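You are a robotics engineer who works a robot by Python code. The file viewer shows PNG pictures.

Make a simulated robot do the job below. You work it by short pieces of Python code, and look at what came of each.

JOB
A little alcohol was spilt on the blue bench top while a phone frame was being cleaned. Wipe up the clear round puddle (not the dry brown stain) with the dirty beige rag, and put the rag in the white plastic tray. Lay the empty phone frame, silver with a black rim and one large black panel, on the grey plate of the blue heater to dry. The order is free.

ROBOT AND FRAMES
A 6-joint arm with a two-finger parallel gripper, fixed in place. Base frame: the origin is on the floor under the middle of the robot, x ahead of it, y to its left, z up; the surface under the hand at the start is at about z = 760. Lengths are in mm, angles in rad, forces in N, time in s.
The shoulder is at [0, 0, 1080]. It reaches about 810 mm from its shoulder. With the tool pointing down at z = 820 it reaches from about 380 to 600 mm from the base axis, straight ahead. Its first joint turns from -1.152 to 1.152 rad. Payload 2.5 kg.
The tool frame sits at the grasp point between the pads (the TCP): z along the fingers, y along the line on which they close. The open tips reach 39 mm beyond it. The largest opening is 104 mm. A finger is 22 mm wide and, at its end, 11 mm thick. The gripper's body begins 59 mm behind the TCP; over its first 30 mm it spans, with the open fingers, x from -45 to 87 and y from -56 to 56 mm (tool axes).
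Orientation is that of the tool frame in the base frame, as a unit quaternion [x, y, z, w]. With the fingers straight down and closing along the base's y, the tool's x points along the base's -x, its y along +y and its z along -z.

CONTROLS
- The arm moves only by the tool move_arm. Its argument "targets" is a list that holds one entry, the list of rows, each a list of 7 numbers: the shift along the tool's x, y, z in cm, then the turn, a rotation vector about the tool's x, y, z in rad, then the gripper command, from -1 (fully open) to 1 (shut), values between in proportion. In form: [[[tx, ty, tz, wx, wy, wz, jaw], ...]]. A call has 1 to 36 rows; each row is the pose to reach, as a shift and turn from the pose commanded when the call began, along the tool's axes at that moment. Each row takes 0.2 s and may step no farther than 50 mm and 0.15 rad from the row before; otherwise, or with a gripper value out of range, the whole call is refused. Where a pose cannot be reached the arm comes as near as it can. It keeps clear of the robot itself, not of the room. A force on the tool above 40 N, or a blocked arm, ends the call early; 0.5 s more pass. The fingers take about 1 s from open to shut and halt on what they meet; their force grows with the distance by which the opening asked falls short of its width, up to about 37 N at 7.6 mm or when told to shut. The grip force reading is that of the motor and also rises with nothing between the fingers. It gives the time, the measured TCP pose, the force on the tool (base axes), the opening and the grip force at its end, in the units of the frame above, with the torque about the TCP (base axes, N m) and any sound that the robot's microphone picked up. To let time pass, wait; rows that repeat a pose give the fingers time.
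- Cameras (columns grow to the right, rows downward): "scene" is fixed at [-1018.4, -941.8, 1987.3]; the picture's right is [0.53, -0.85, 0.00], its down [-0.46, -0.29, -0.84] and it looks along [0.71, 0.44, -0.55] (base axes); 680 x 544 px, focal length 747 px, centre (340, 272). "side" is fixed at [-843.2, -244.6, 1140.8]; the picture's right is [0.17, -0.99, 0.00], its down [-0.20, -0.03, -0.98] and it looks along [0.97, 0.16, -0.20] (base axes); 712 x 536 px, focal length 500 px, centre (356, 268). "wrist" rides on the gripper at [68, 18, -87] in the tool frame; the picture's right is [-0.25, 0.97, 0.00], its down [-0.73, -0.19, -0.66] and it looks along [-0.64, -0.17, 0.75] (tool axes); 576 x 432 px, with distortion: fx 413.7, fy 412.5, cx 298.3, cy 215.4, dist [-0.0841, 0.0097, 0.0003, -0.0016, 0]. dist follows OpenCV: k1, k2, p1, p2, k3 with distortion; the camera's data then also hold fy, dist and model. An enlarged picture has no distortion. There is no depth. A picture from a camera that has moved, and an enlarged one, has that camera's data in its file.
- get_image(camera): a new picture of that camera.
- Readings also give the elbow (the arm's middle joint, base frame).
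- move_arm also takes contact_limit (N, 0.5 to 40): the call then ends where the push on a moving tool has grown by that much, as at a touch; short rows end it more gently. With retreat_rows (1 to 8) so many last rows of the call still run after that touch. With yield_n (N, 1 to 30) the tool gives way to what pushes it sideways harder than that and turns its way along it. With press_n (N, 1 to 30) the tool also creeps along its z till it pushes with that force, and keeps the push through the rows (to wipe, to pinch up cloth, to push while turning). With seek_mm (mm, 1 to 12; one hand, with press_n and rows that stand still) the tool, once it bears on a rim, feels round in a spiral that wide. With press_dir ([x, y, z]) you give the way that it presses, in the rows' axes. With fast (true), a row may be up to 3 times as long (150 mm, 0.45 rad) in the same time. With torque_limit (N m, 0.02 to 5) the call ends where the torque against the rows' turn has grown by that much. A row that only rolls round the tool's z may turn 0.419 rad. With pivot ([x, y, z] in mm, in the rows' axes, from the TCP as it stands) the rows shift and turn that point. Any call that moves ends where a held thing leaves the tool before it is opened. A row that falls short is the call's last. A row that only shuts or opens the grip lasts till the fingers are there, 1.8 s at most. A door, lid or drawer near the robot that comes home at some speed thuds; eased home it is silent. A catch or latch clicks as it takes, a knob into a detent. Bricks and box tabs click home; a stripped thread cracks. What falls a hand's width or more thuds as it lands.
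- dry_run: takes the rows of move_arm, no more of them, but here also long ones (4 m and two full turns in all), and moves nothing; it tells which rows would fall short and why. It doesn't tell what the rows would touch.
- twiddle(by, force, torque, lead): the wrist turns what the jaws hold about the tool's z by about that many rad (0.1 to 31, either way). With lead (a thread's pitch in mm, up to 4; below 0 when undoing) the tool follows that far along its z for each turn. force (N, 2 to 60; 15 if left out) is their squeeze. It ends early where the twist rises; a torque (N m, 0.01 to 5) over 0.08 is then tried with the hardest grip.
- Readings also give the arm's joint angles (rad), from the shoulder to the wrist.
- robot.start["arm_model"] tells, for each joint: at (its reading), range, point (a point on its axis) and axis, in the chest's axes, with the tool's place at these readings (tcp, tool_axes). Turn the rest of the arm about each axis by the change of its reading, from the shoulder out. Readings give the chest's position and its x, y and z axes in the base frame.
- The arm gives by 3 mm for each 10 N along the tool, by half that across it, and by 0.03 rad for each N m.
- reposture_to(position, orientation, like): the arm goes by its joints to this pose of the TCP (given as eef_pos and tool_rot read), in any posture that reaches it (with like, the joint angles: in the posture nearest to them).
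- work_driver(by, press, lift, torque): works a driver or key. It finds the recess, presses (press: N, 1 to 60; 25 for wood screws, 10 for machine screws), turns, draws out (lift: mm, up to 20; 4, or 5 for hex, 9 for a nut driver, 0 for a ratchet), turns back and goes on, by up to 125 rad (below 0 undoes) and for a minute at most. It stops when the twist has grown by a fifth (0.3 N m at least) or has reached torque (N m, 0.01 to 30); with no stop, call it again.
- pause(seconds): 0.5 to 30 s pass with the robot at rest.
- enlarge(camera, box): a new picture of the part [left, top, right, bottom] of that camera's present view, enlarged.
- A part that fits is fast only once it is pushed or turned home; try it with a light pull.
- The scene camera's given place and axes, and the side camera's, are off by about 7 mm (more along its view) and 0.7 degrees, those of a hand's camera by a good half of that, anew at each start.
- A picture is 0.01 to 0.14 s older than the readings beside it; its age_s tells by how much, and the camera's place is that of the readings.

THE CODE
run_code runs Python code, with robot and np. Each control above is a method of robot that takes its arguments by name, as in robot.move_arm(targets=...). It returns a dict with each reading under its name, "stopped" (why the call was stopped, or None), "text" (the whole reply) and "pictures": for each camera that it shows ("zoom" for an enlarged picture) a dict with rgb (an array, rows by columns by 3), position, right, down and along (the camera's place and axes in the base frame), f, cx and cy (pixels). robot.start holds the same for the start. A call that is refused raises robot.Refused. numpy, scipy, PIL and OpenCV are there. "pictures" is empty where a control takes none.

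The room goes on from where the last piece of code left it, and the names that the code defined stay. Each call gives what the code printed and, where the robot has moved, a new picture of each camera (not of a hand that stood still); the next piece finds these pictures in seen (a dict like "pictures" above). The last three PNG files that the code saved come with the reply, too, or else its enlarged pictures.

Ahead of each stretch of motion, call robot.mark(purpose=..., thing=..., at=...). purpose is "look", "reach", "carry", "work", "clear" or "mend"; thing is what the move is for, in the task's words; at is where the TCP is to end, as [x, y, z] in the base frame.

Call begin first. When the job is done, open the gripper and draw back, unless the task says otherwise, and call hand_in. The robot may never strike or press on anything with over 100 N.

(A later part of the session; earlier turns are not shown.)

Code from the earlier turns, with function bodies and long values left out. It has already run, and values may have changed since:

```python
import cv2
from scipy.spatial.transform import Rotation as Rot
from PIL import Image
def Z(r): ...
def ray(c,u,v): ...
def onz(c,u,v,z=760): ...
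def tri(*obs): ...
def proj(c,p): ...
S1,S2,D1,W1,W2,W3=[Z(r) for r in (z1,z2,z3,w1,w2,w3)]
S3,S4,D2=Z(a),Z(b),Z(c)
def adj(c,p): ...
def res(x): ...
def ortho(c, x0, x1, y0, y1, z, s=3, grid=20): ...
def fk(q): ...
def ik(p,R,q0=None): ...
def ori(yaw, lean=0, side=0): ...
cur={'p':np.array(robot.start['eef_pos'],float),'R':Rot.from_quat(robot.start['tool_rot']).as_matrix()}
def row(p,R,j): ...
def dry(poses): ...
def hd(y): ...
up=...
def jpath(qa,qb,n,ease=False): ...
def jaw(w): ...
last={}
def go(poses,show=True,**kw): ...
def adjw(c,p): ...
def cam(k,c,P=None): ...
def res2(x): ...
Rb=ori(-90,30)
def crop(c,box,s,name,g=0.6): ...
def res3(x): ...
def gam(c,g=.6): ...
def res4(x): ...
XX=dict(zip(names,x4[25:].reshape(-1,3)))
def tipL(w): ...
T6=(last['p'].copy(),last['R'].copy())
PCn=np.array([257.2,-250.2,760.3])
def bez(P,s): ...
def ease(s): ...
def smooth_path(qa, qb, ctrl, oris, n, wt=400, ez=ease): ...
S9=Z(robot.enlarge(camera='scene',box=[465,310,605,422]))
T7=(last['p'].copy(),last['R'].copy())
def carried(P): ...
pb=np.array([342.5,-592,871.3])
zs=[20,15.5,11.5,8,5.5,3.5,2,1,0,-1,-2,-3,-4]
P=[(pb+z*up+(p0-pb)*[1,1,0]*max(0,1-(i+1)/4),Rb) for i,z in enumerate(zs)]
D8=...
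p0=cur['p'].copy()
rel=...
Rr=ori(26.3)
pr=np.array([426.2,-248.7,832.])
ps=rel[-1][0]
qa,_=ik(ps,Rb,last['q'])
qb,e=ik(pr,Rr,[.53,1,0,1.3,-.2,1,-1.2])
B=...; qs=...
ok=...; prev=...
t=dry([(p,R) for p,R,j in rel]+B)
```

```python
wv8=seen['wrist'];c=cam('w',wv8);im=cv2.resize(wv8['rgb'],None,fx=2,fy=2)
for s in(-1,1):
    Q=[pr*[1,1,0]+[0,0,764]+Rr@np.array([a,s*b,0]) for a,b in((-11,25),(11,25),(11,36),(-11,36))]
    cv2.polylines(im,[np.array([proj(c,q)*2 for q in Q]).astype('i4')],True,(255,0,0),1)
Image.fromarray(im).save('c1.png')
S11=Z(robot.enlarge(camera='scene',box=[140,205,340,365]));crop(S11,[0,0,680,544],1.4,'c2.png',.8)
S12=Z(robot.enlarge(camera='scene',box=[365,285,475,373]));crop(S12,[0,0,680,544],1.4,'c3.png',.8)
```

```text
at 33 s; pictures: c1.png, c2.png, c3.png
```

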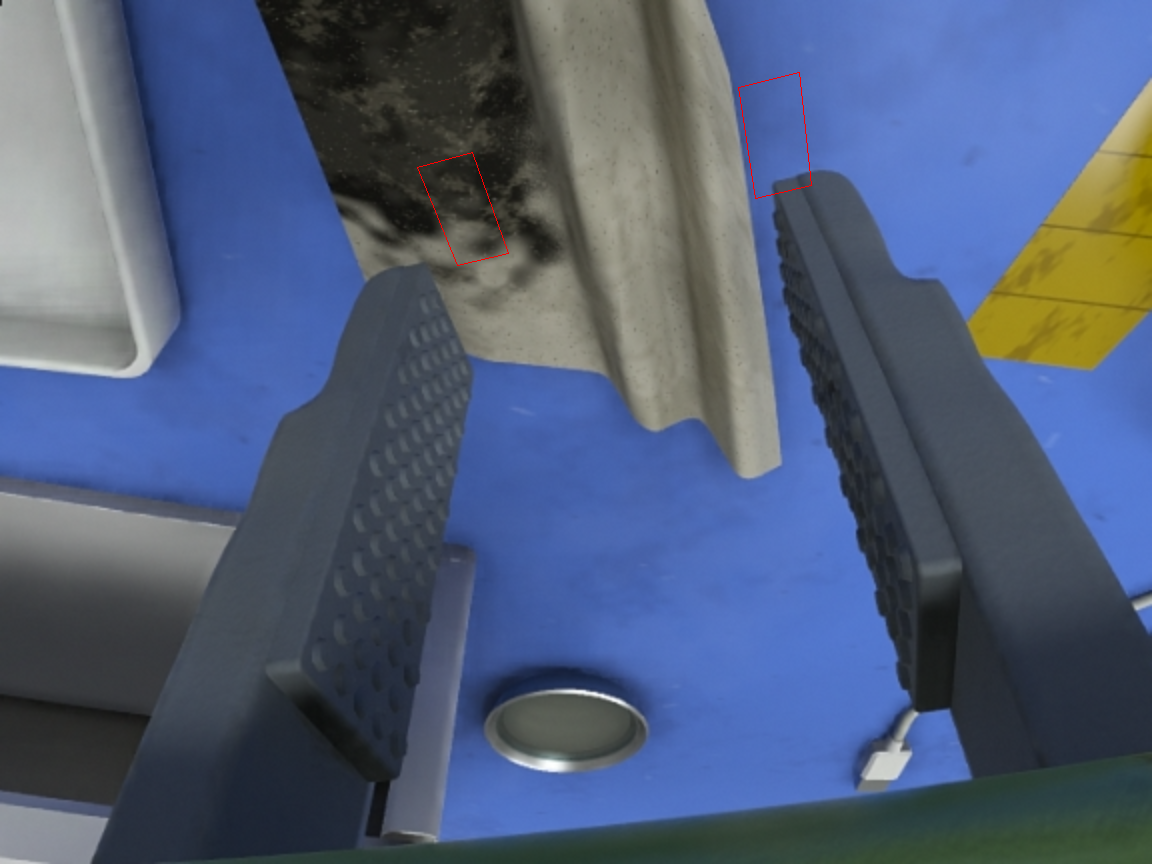

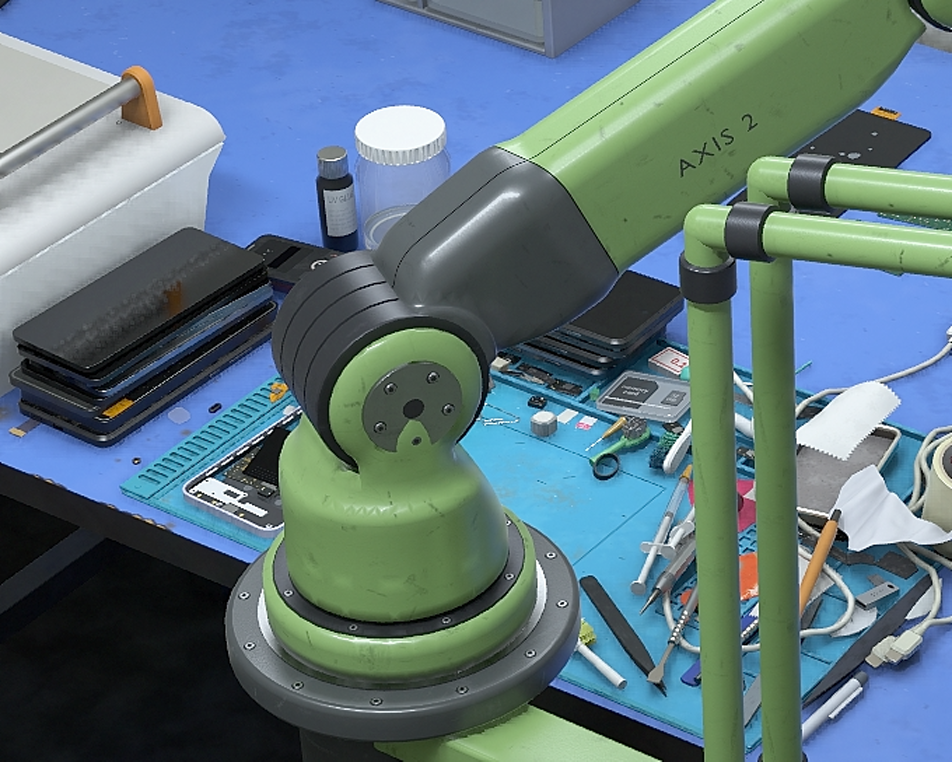

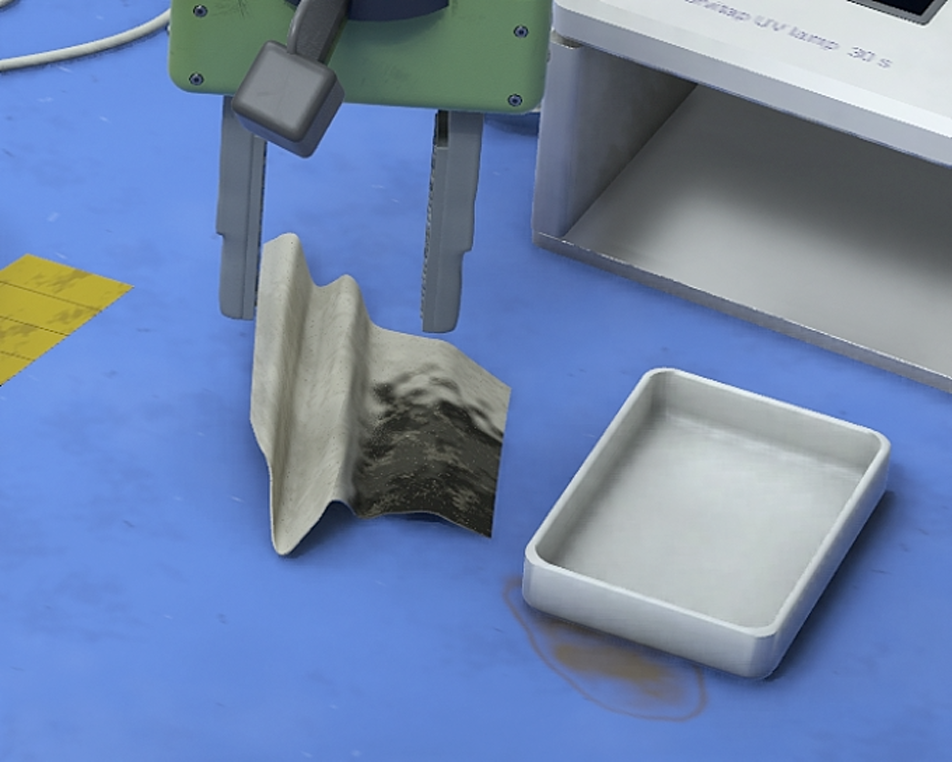

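```python
nr=hd(116.3);pr2=pr+3*nr;p0=cur['p'].copy()
zs=[827,822,817,812,807,802.5,798.5,795.5,793.8,793]
r=go([(np.r_[(p0+(pr2-p0)*min(1,(i+1)/4))[:2],z],Rr,jaw(50)) for i,z in enumerate(zs)],contact_limit=5)
S12=Z(robot.enlarge(camera='scene',box=[365,285,475,373]))
```

```text
time: 35.2
eef_pos: [425.3, -246.0, 793.9]
tool_rot: [-0.227, 0.974, 0.0, 0.0]
contact_force: [-0.2, 0.6, 0.4]
moment: [-0.02, 0.03, 0.0]
grip_width: 49.7
finger_force: 0.0
joint angles: [0.525, 1.11, 0.0, 1.395, -0.188, 0.738, -1.18]
elbow: [265.9, -153.9, 1203.0]
joints allow a turn about the tool's z of: [4.189, -1.745]
chest position: [-1.0, 0.3, 1080.1]
chest axes: [[1.0, 0.0, 0.0], [0.0, 1.0, 0.0], [0.0, 0.0, 1.0]]
err [0.43 0.01 0.9 ] [-0.    0.   -0.06]
at 35 s; pictures: scene, wrist, side, 078_zoom.png
```

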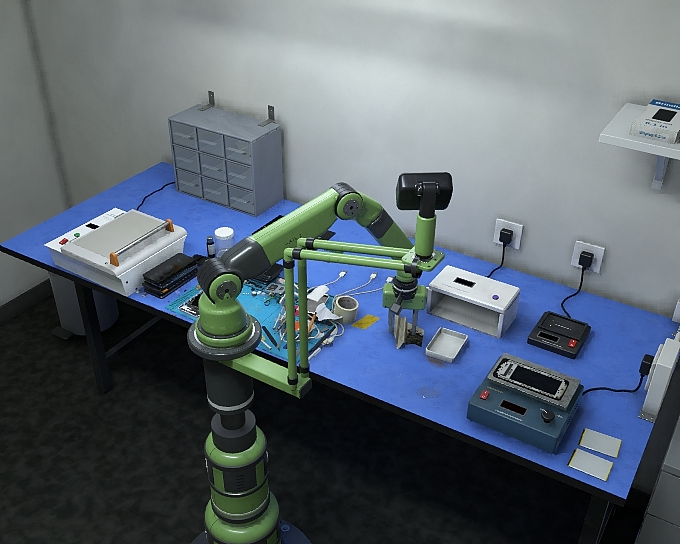

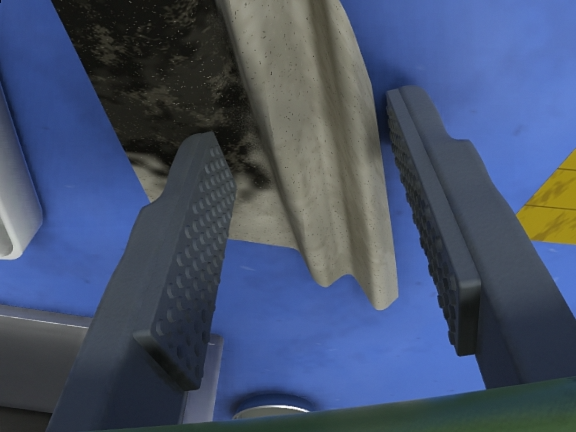

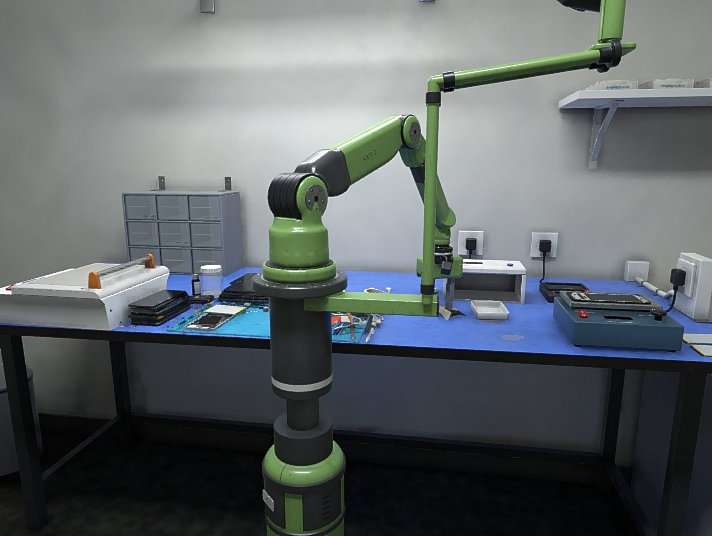

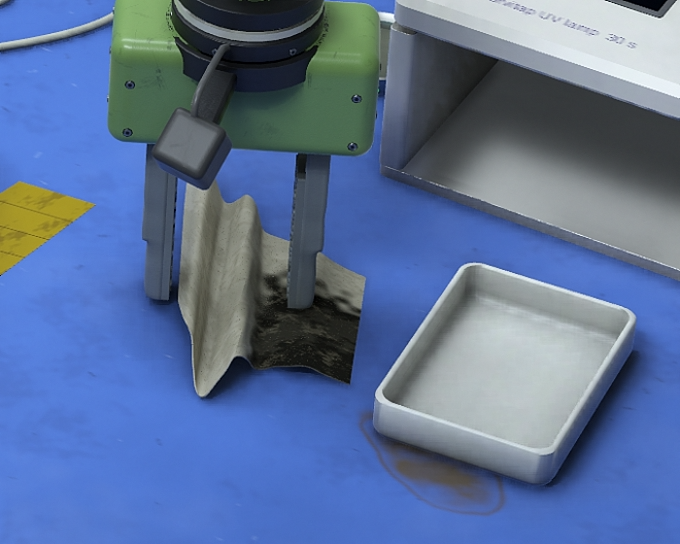

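```python
p0=cur['p'].copy()
r=go([(np.r_[p0[:2],z],Rr,jaw(w)) for z,w in((790.8,42),(788.8,33),(787,24),(785.4,15),(784.2,6),(783.8,0),(783.8,0),(783.8,0))])
S12=Z(robot.enlarge(camera='scene',box=[365,285,475,373]))
D9=Z(robot.enlarge(camera='side',box=[410,270,520,353]))
```

```text
time: 37.3
eef_pos: [424.5, -246.6, 784.3]
tool_rot: [-0.227, 0.974, 0.0, 0.0]
contact_force: [0.0, -0.8, 0.8]
mean force: [0.03, -0.31, 1.62]
moment: [-0.02, 0.0, -0.02]
grip_width: 3.2
finger_force: 37.0
joint angles: [0.525, 1.131, 0.0, 1.384, -0.185, 0.724, -1.173]
elbow: [270.1, -153.9, 1197.7]
joints allow a turn about the tool's z of: [4.189, -1.745]
chest position: [-1.0, 0.3, 1080.1]
chest axes: [[1.0, 0.0, 0.0], [0.0, 1.0, 0.0], [0.0, 0.0, 1.0]]
err [-0.37 -0.59  0.5 ] [-0.    0.   -0.06]
at 37 s; pictures: scene, wrist, side, 081_zoom.png, 082_zoom.png
```

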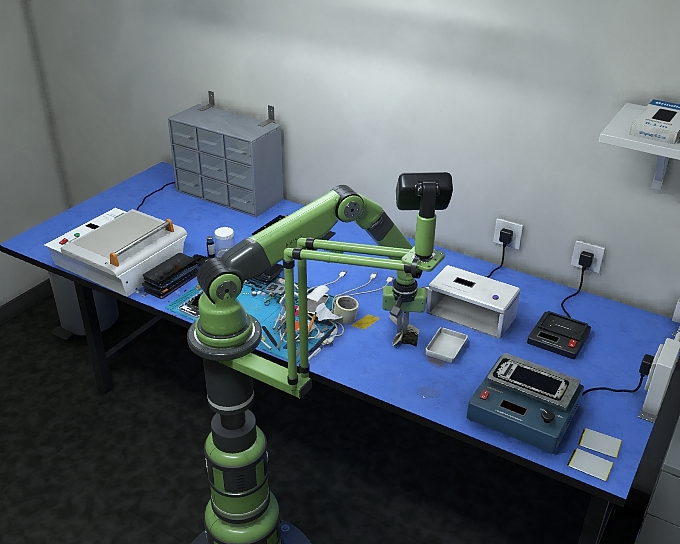

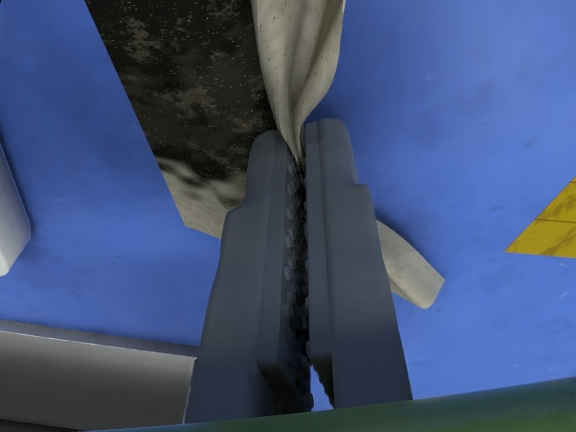

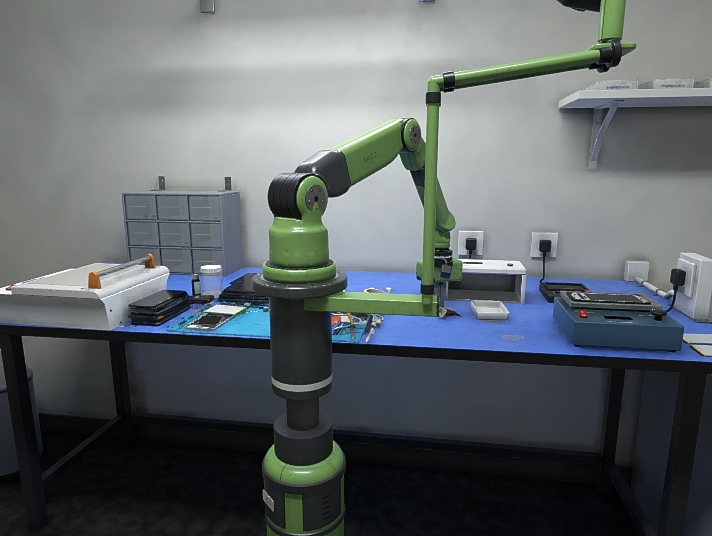

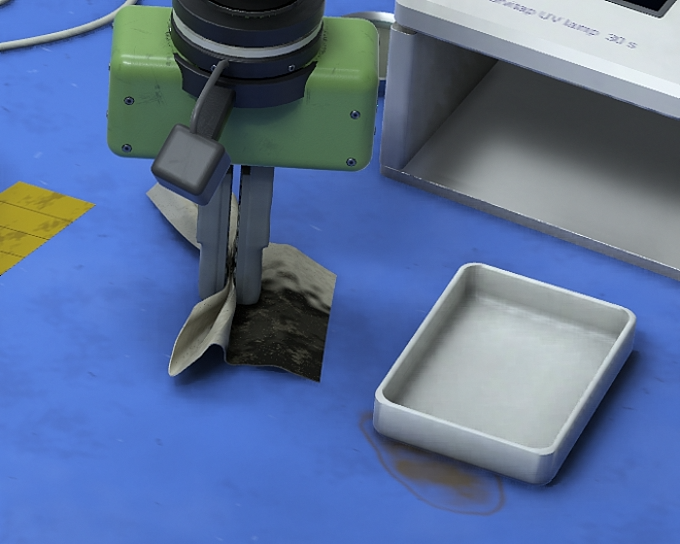

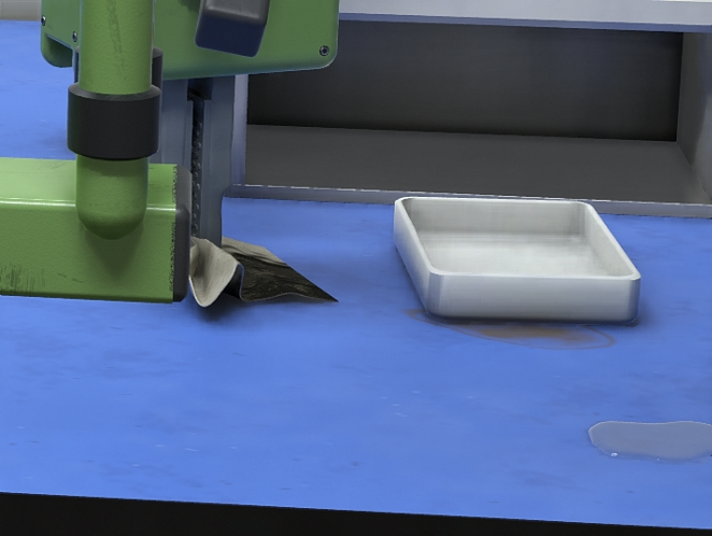

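```python
p0=cur['p'].copy();pw=np.array([246,-378,815.])
robot.mark(purpose='carry',thing='dirty beige rag',at=[246.,-378.,784.])
n=16
P=[(bez([p0,p0+[0,0,85],pw+[50,50,45],pw],ease(i/n)),ori(26.3-16.3*ease(i/n))) for i in range(1,n+1)]
t=dry(P+[(np.array([225,-445,782]),ori(10)),(np.array([225,-370,782]),ori(10)),(np.array([270,-370,782]),ori(10))]);print(t)
if 'every row' in t:
    r=go([(p,R,1) for p,R in P])
    S13=Z(robot.enlarge(camera='scene',box=[365,330,475,418]))
    D10=Z(robot.enlarge(camera='side',box=[450,280,560,363]))
```

```text
every row is in reach
time: 40.9
eef_pos: [245.1, -379.0, 813.8]
tool_rot: [-0.086, 0.996, 0.003, 0.0]
contact_force: [0.3, -0.2, 0.1]
moment: [-0.01, -0.01, 0.06]
grip_width: 3.2
finger_force: 37.1
joint angles: [0.997, 0.983, 0.0, 1.618, -0.157, 0.632, -1.337]
elbow: [158.3, -243.1, 1239.2]
joints allow a turn about the tool's z of: [4.363, -1.571]
chest position: [-1.0, 0.3, 1080.1]
chest axes: [[1.0, 0.0, 0.0], [0.0, 1.0, 0.0], [0.0, 0.0, 1.0]]
err [-0.9 -1.  -1.2] [ 0.34  0.03 -0.13]
at 41 s; pictures: scene, wrist, side, 086_zoom.png, 087_zoom.png
```

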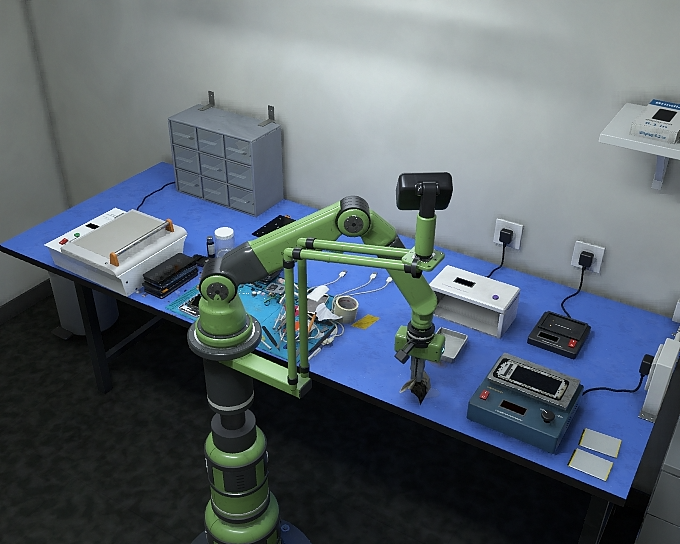

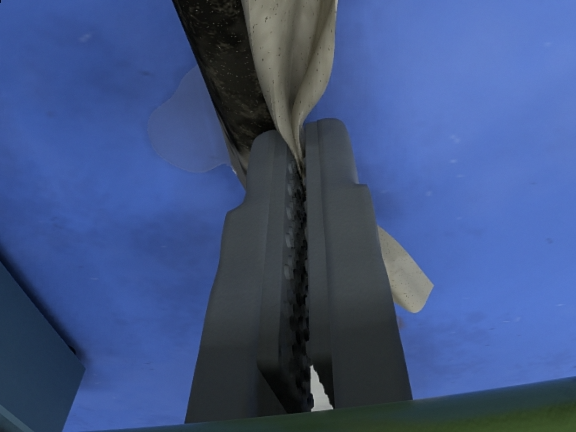

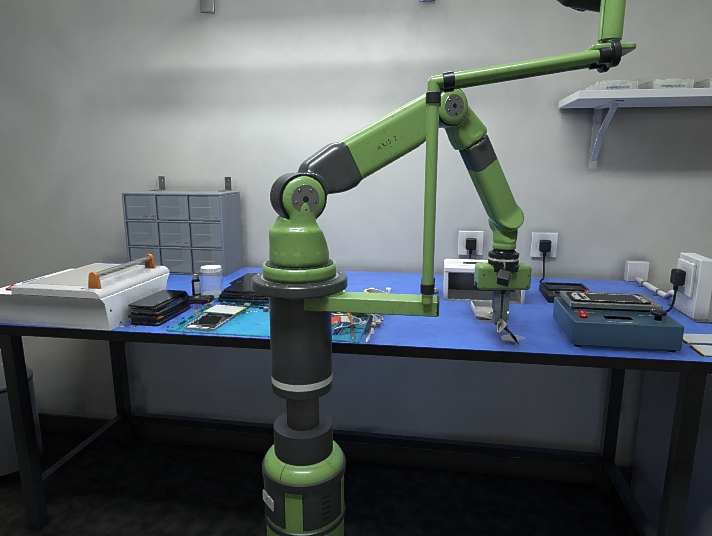

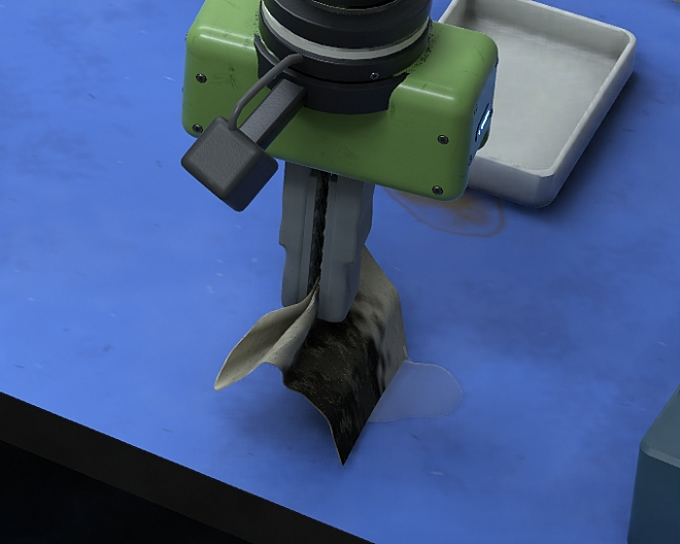

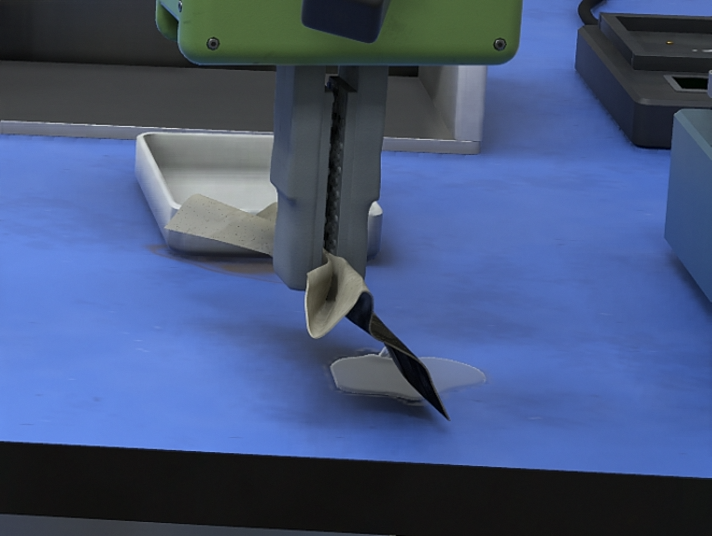

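```python
Rw=cur['R'].copy();p0=cur['p'].copy()
robot.mark(purpose='work',thing='clear round puddle',at=[248.,-409.,783.])
pe=np.array([246,-400,785.5]);n=8
r=go([(p0+(pe-p0)*np.sin(i/n*np.pi/2),Rw,1) for i in range(1,n+1)],contact_limit=5)
S13=Z(robot.enlarge(camera='scene',box=[365,330,475,418]))
D10=Z(robot.enlarge(camera='side',box=[450,280,560,363]))
```

```text
time: 43.1
eef_pos: [246.1, -399.8, 785.5]
tool_rot: [-0.086, 0.996, 0.003, 0.0]
contact_force: [0.1, 0.0, 0.0]
moment: [0.0, -0.03, 0.07]
grip_width: 3.2
finger_force: 36.8
joint angles: [1.021, 1.089, 0.0, 1.497, -0.161, 0.649, -1.367]
elbow: [157.1, -260.4, 1208.5]
joints allow a turn about the tool's z of: [4.363, -1.571]
chest position: [-1.0, 0.3, 1080.1]
chest axes: [[1.0, 0.0, 0.0], [0.0, 1.0, 0.0], [0.0, 0.0, 1.0]]
err [0.1 0.2 0. ] [ 0.34  0.03 -0.13]
at 43 s; pictures: scene, wrist, side, 090_zoom.png, 091_zoom.png
```

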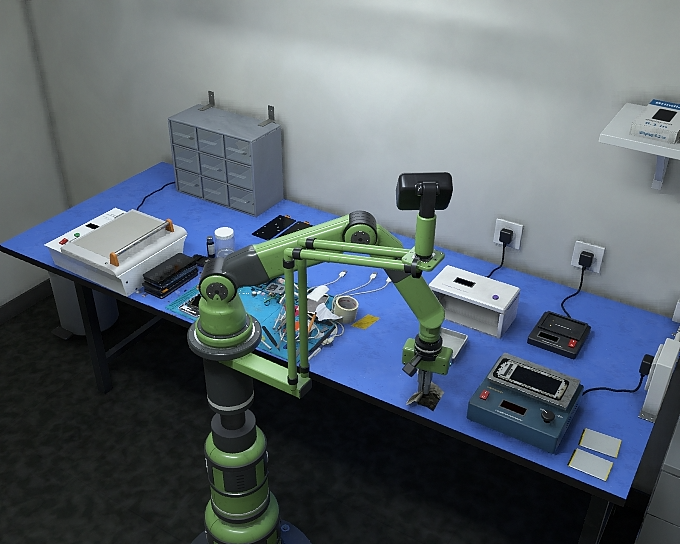

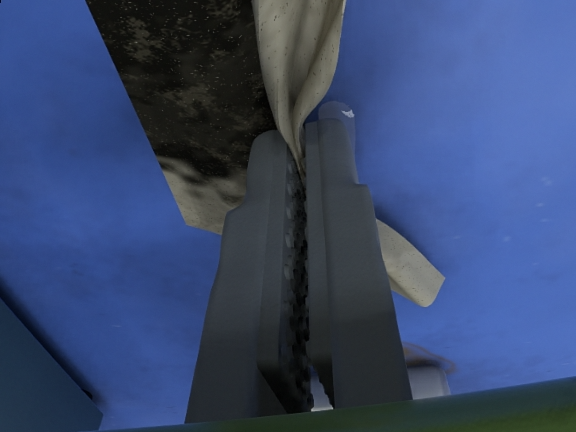

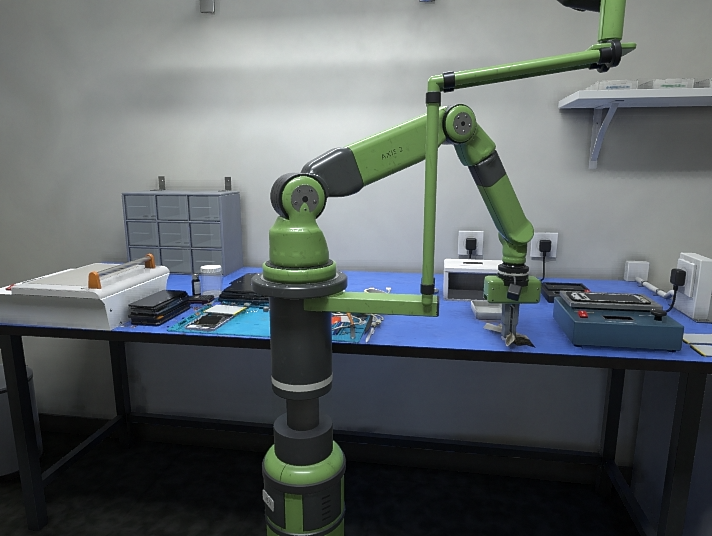

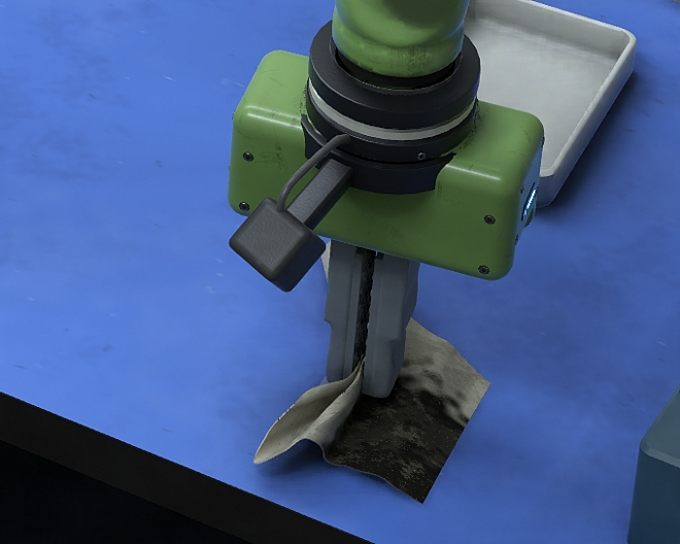

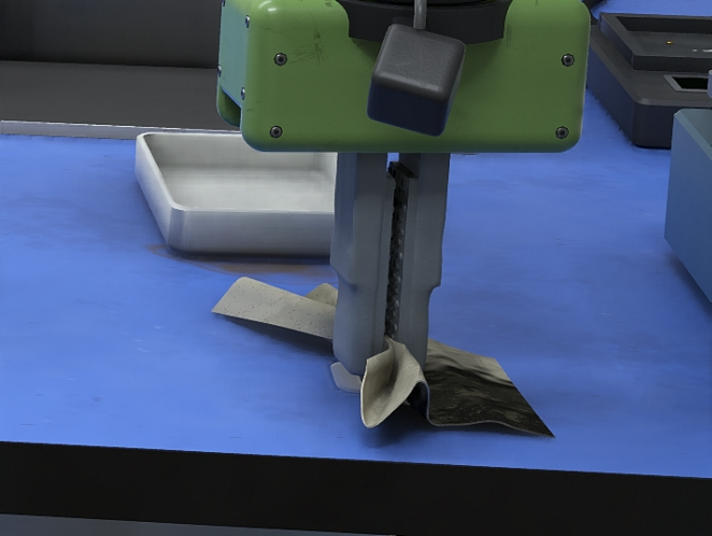

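```python
from scipy.interpolate import splprep,splev
p0=cur['p'].copy()
way=np.array([p0[:2],(244,-388),(242,-374),(235,-368),(231,-380),(231,-405),(232,-428),(240,-438),(248,-430),(248,-405),(248,-378),(255,-369),(262,-380),(263,-405),(263,-428),(256,-437)])
tck,u=splprep(way.T,s=0,k=3);D=np.array(splev(np.linspace(0,1,600),tck)).T
L=np.r_[0,np.cumsum(np.linalg.norm(np.diff(D,axis=0),axis=1))];print(L[-1])
ss=np.r_[0,0,0,np.linspace(0,L[-1],34)[1:]]
P=[(np.array([np.interp(s,L,D[:,0]),np.interp(s,L,D[:,1]),p0[2]]),Rw,1) for s in ss]
r=go(P,press_n=4)
S13=Z(robot.enlarge(camera='scene',box=[375,340,475,420]))
D10=Z(robot.enlarge(camera='side',box=[460,290,560,365]))
```

```text
261.6448930325533
time: 50.8
eef_pos: [257.2, -437.2, 784.1]
tool_rot: [-0.087, 0.996, 0.001, 0.002]
contact_force: [0.1, 0.6, 4.2]
moment: [0.03, -0.03, 0.07]
grip_width: 3.2
finger_force: 36.6
joint angles: [1.042, 1.169, 0.0, 1.286, -0.201, 0.798, -1.428]
elbow: [160.4, -271.6, 1183.7]
joints allow a turn about the tool's z of: [4.363, -1.571]
chest position: [-1.0, 0.4, 1080.1]
chest axes: [[1.0, 0.0, 0.0], [0.0, 1.0, -0.0001], [0.0, 0.0001, 1.0]]
err [ 1.2 -0.2 -1.4] [ 0.13 -0.22 -0.02]
at 51 s; pictures: scene, wrist, side, 094_zoom.png, 095_zoom.png
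```

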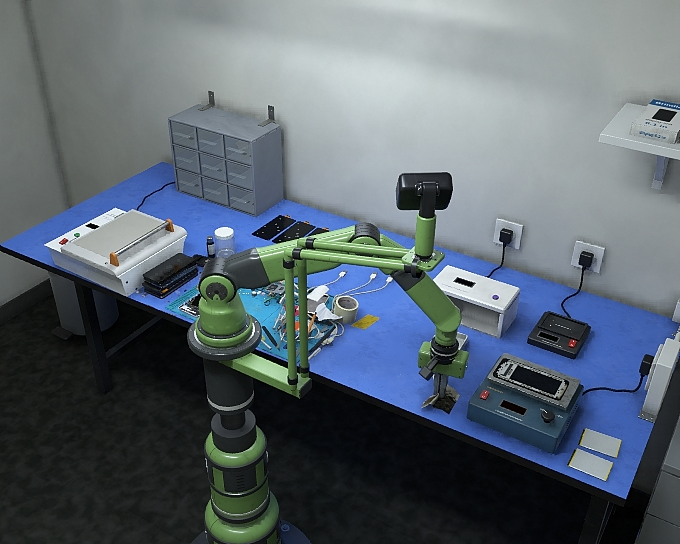

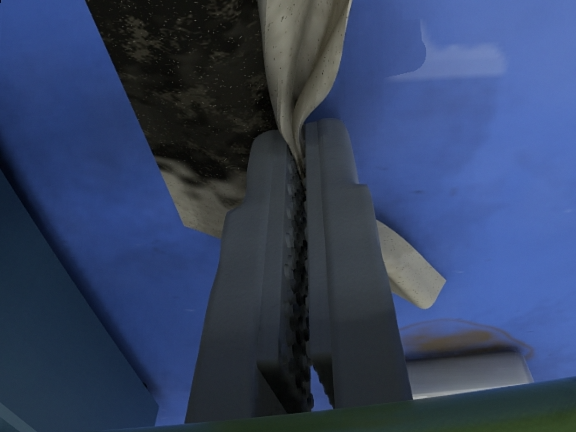

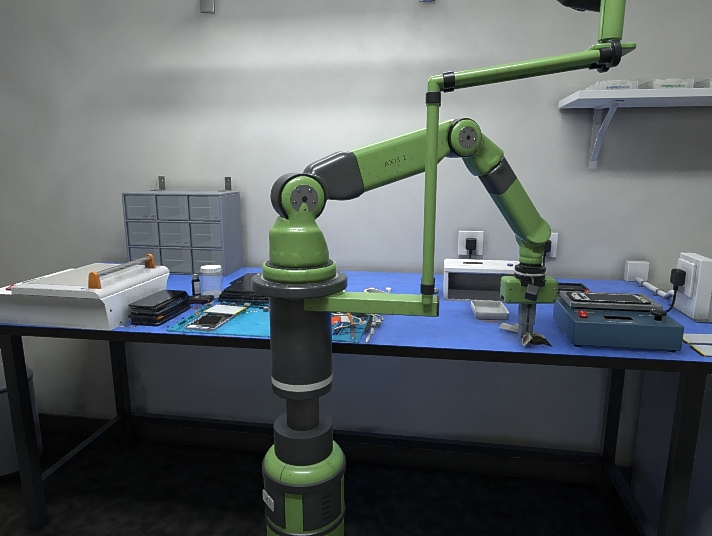

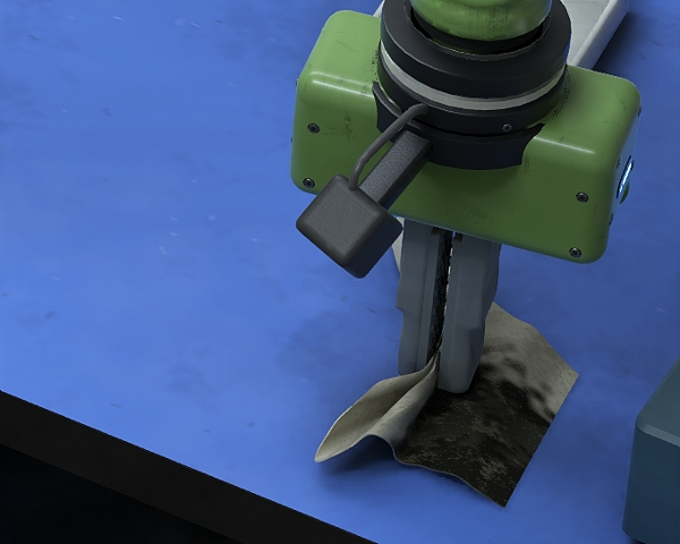

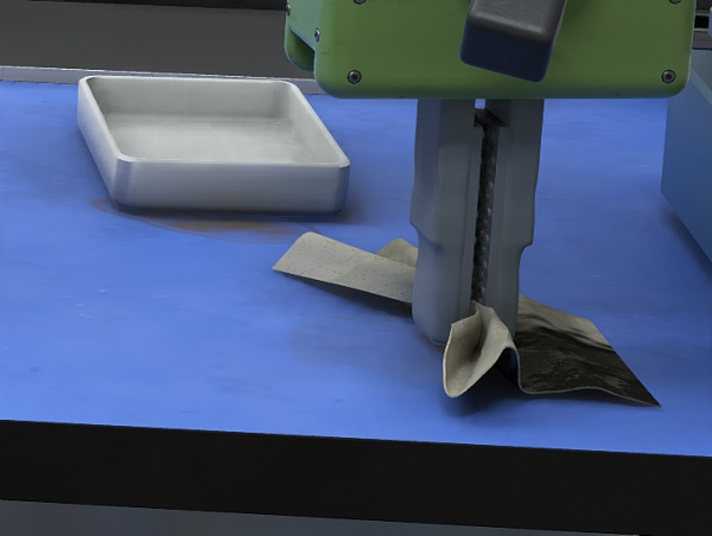

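```python
wv9=seen['wrist'];T9=(last['p'].copy(),last['R'].copy())
W11=Z(robot.enlarge(camera='wrist',box=[300,0,576,207]))
def stretch(im,k=3):
    m=np.median(im.reshape(-1,3),0);return np.clip((cv2.GaussianBlur(im,(0,0),1).astype(float)-m)*k+128,0,255).astype('u1')
Image.fromarray(np.hstack([W11['rgb'],stretch(W11['rgb'])])).save('c1.png')
o=[ortho(cam(k,c),190,320,-470,-340,760.5,3.5) for k,c in(('s',S1),('s',S13),('w',wv9))]
Image.fromarray(np.vstack([np.hstack(o),np.hstack([stretch(ortho(cam(k,c),190,320,-470,-340,760.5,3.5,0)) for k,c in(('s',S1),('s',S13),('w',wv9))])])).save('c2.png')
```

```text
at 51 s; pictures: c1.png, c2.png
```

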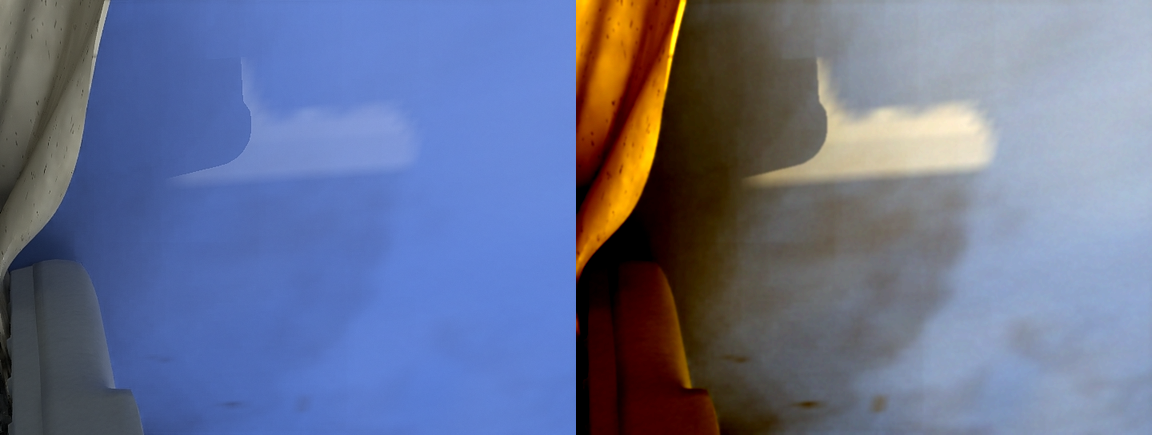

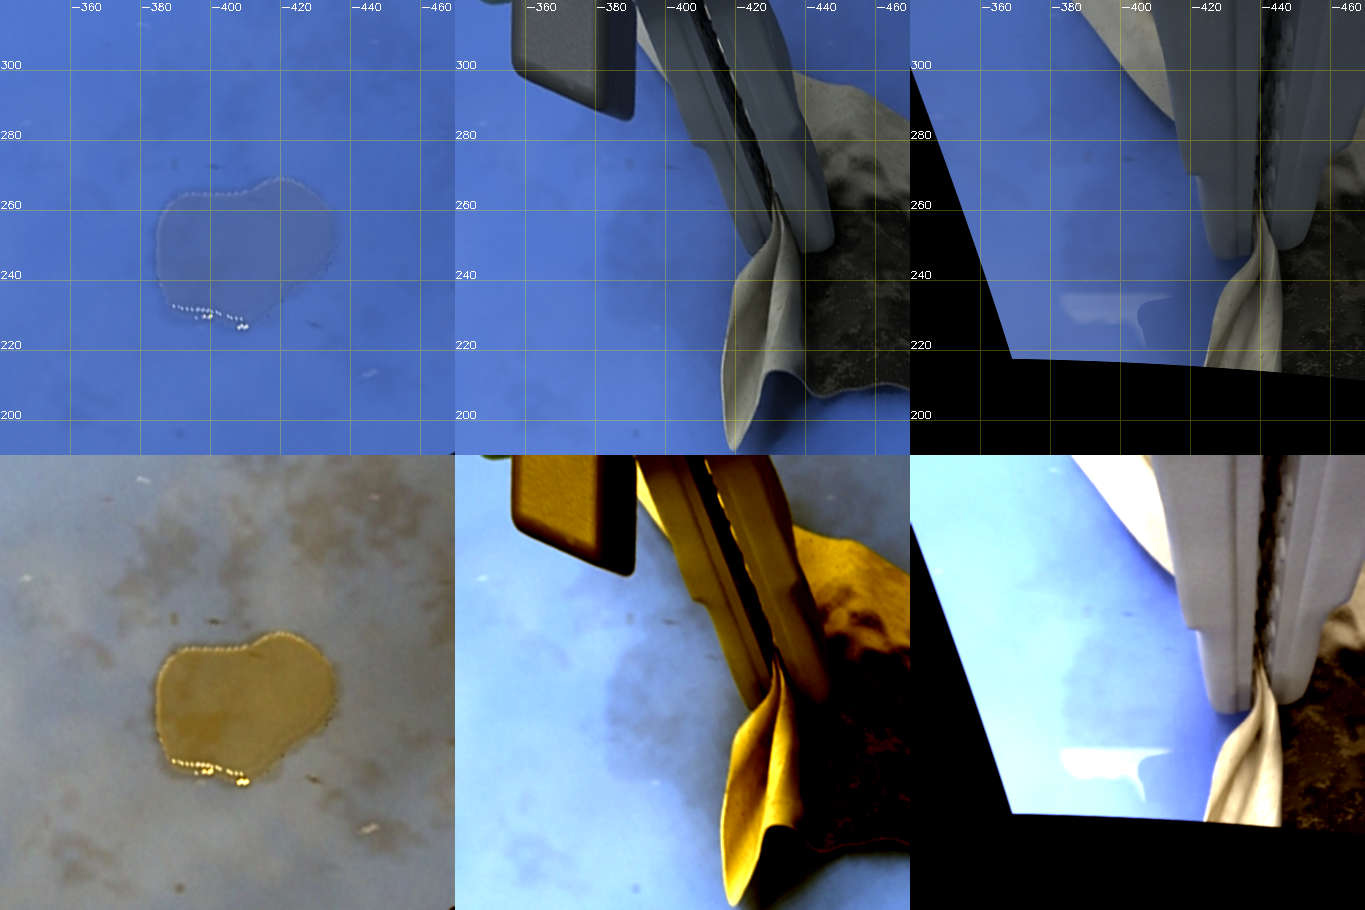

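```python
cur['p'][2]=783.0
p0=cur['p'].copy()
way=np.array([p0[:2],(246,-438),(238,-428),(236,-403),(237,-374),(247,-364),(257,-374),(259,-403),(258,-425),(256,-437)])
tck,u=splprep(way.T,s=0,k=3);D=np.array(splev(np.linspace(0,1,600),tck)).T
L=np.r_[0,np.cumsum(np.linalg.norm(np.diff(D,axis=0),axis=1))];print(L[-1])
ss=np.linspace(0,L[-1],25)[1:]
P=[(np.array([np.interp(s,L,D[:,0]),np.interp(s,L,D[:,1]),p0[2]]),Rw,1) for s in ss]
r=go(P,press_n=5)
S14=Z(robot.enlarge(camera='scene',box=[375,340,475,420]))
W12=Z(robot.enlarge(camera='wrist',box=[300,0,576,207]))
Image.fromarray(np.vstack([np.hstack([W11['rgb'],stretch(W11['rgb'])]),np.hstack([W12['rgb'],stretch(W12['rgb'])])])).save('c1.png')
Image.fromarray(np.hstack([S13['rgb'],S14['rgb']])).save('c2.png')
```

```text
171.52027239130626
time: 56.0
eef_pos: [256.9, -437.4, 784.0]
tool_rot: [-0.087, 0.996, 0.001, 0.002]
contact_force: [0.6, 0.9, 5.2]
moment: [0.07, 0.02, 0.05]
grip_width: 3.2
finger_force: 36.8
joint angles: [1.042, 1.169, 0.0, 1.285, -0.202, 0.801, -1.428]
elbow: [157.5, -274.5, 1184.2]
joints allow a turn about the tool's z of: [4.363, -1.571]
chest position: [-1.0, 0.4, 1080.1]
chest axes: [[1.0, 0.0, 0.0], [0.0, 1.0, -0.0001], [0.0, 0.0001, 1.0]]
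err [ 0.9 -0.4  1. ] [ 0.13 -0.22 -0.02]
at 56 s; pictures: scene, wrist, side, c1.png, c2.png
```

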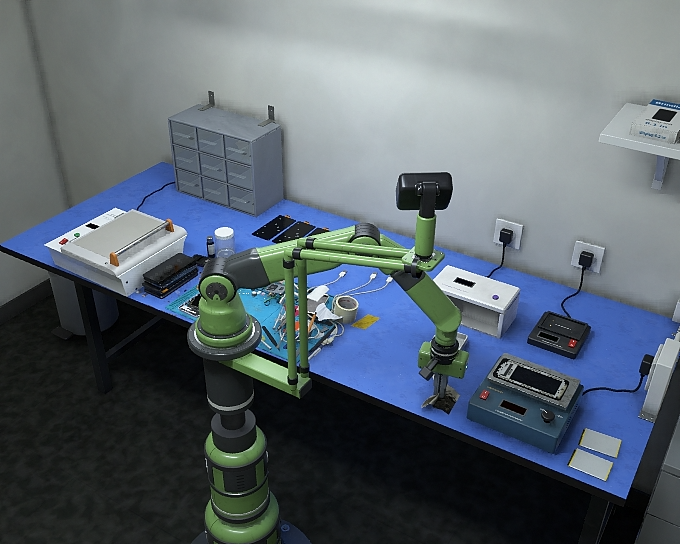

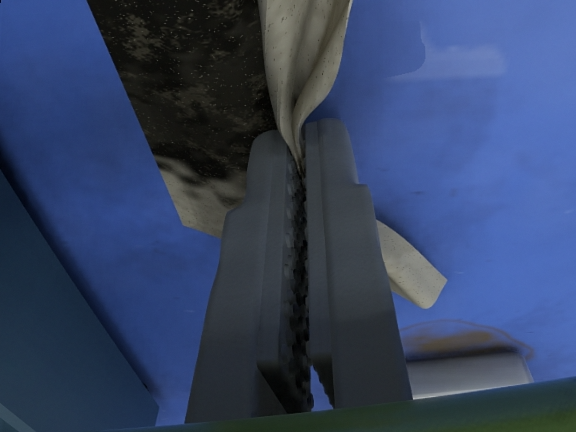

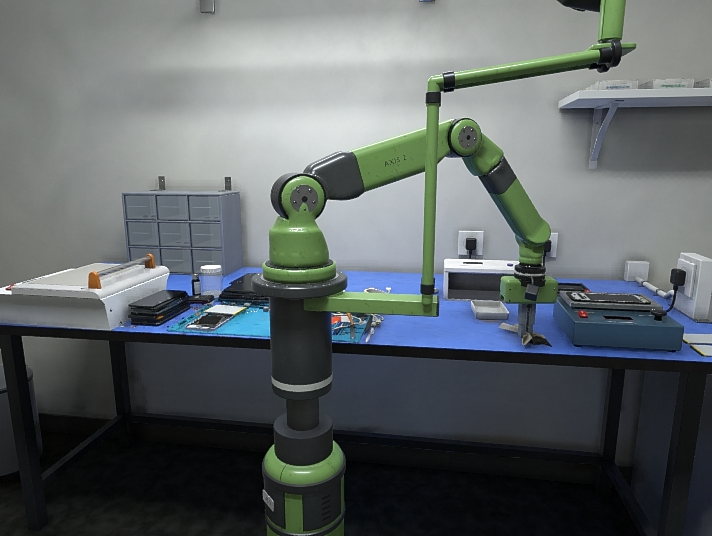

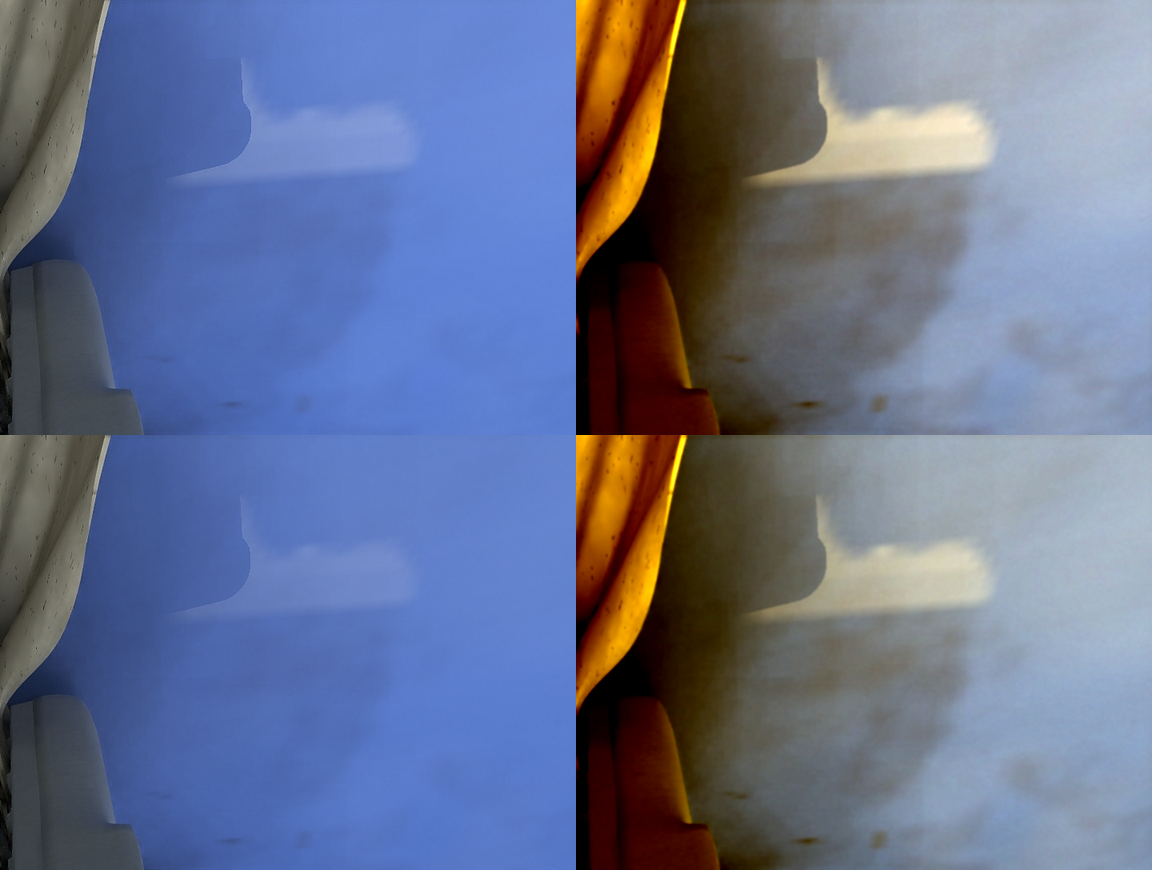

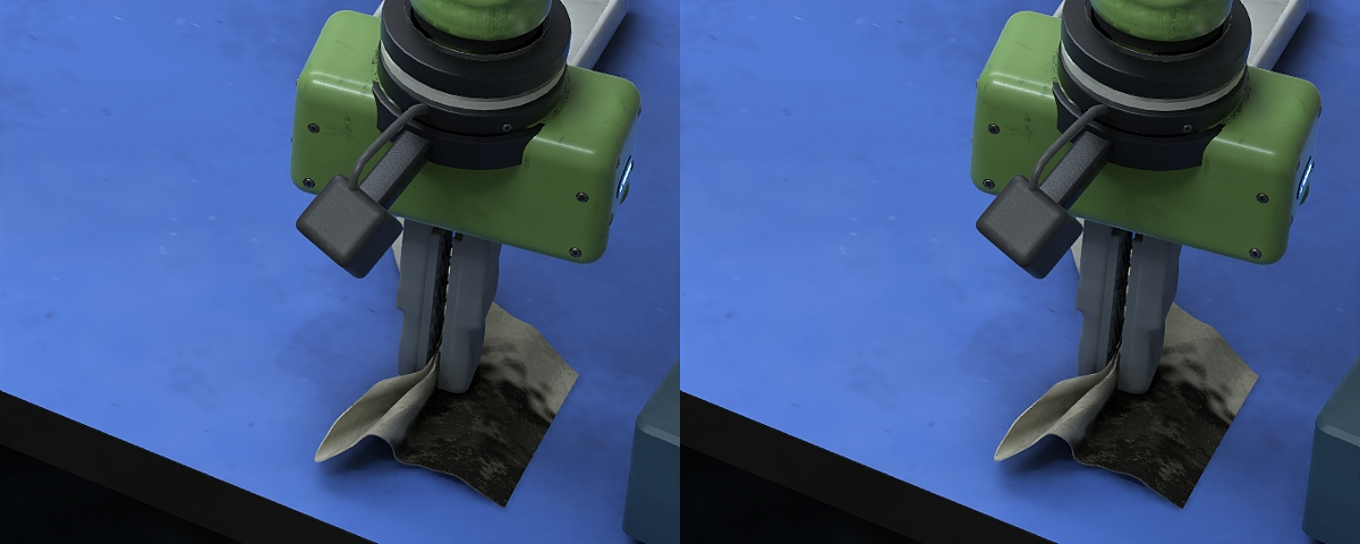

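```python
s_,d_,w_=cam('s',S13),cam('d',D10),cam('w',wv9)
RG={'near':tri((s_,317,461),(d_,452,397)),'far':tri((w_,447,279),(d_,272,268)),'farTop':tri((w_,429,309),(d_,306,233)),
'flapN':tri((s_,505,506),(d_,660,405)),'flapF':tri((s_,579,374),(w_,184,226),(d_,592,320)),'rid2n':tri((s_,376,433),(d_,512,347)),'val23n':tri((s_,399,461),(d_,522,392))}
for k,(p,e) in RG.items():
    q=p-T9[0];print(k,p,e,'along,left,up',np.array([q@hd(10),q@hd(100),q[2]]))
Image.fromarray(ortho(cam('s',S3),350,510,-450,-300,780,5,10)).save('c1.png')
Image.fromarray(ortho(cam('w',W1),330,510,-340,-170,766,4,10)).save('c2.png')
```

```text
near [ 184.69 -422.66  767.46] [0.11 0.11] along,left,up [-68.89  26.91 -16.64]
far [ 318.9  -386.08  760.78] [0.56 0.56] along,left,up [ 69.64  39.63 -23.32]
farTop [ 319.93 -396.22  773.37] [0.9 0.9] along,left,up [ 68.89  29.47 -10.73]
flapN [ 204.53 -485.08  761.31] [0.37 0.37] along,left,up [-60.18 -38.01 -22.79]
flapF [ 280.64 -479.97  761.5 ] [1.26 1.66 1.01] along,left,up [ 15.65 -46.19 -22.6 ]
rid2n [ 194.01 -439.88  780.89] [0.6 0.6] along,left,up [-62.7    8.34  -3.21]
val23n [ 203.06 -445.5   763.72] [0.42 0.42] along,left,up [-54.76   1.23 -20.38]
at 56 s; pictures: c1.png, c2.png
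```

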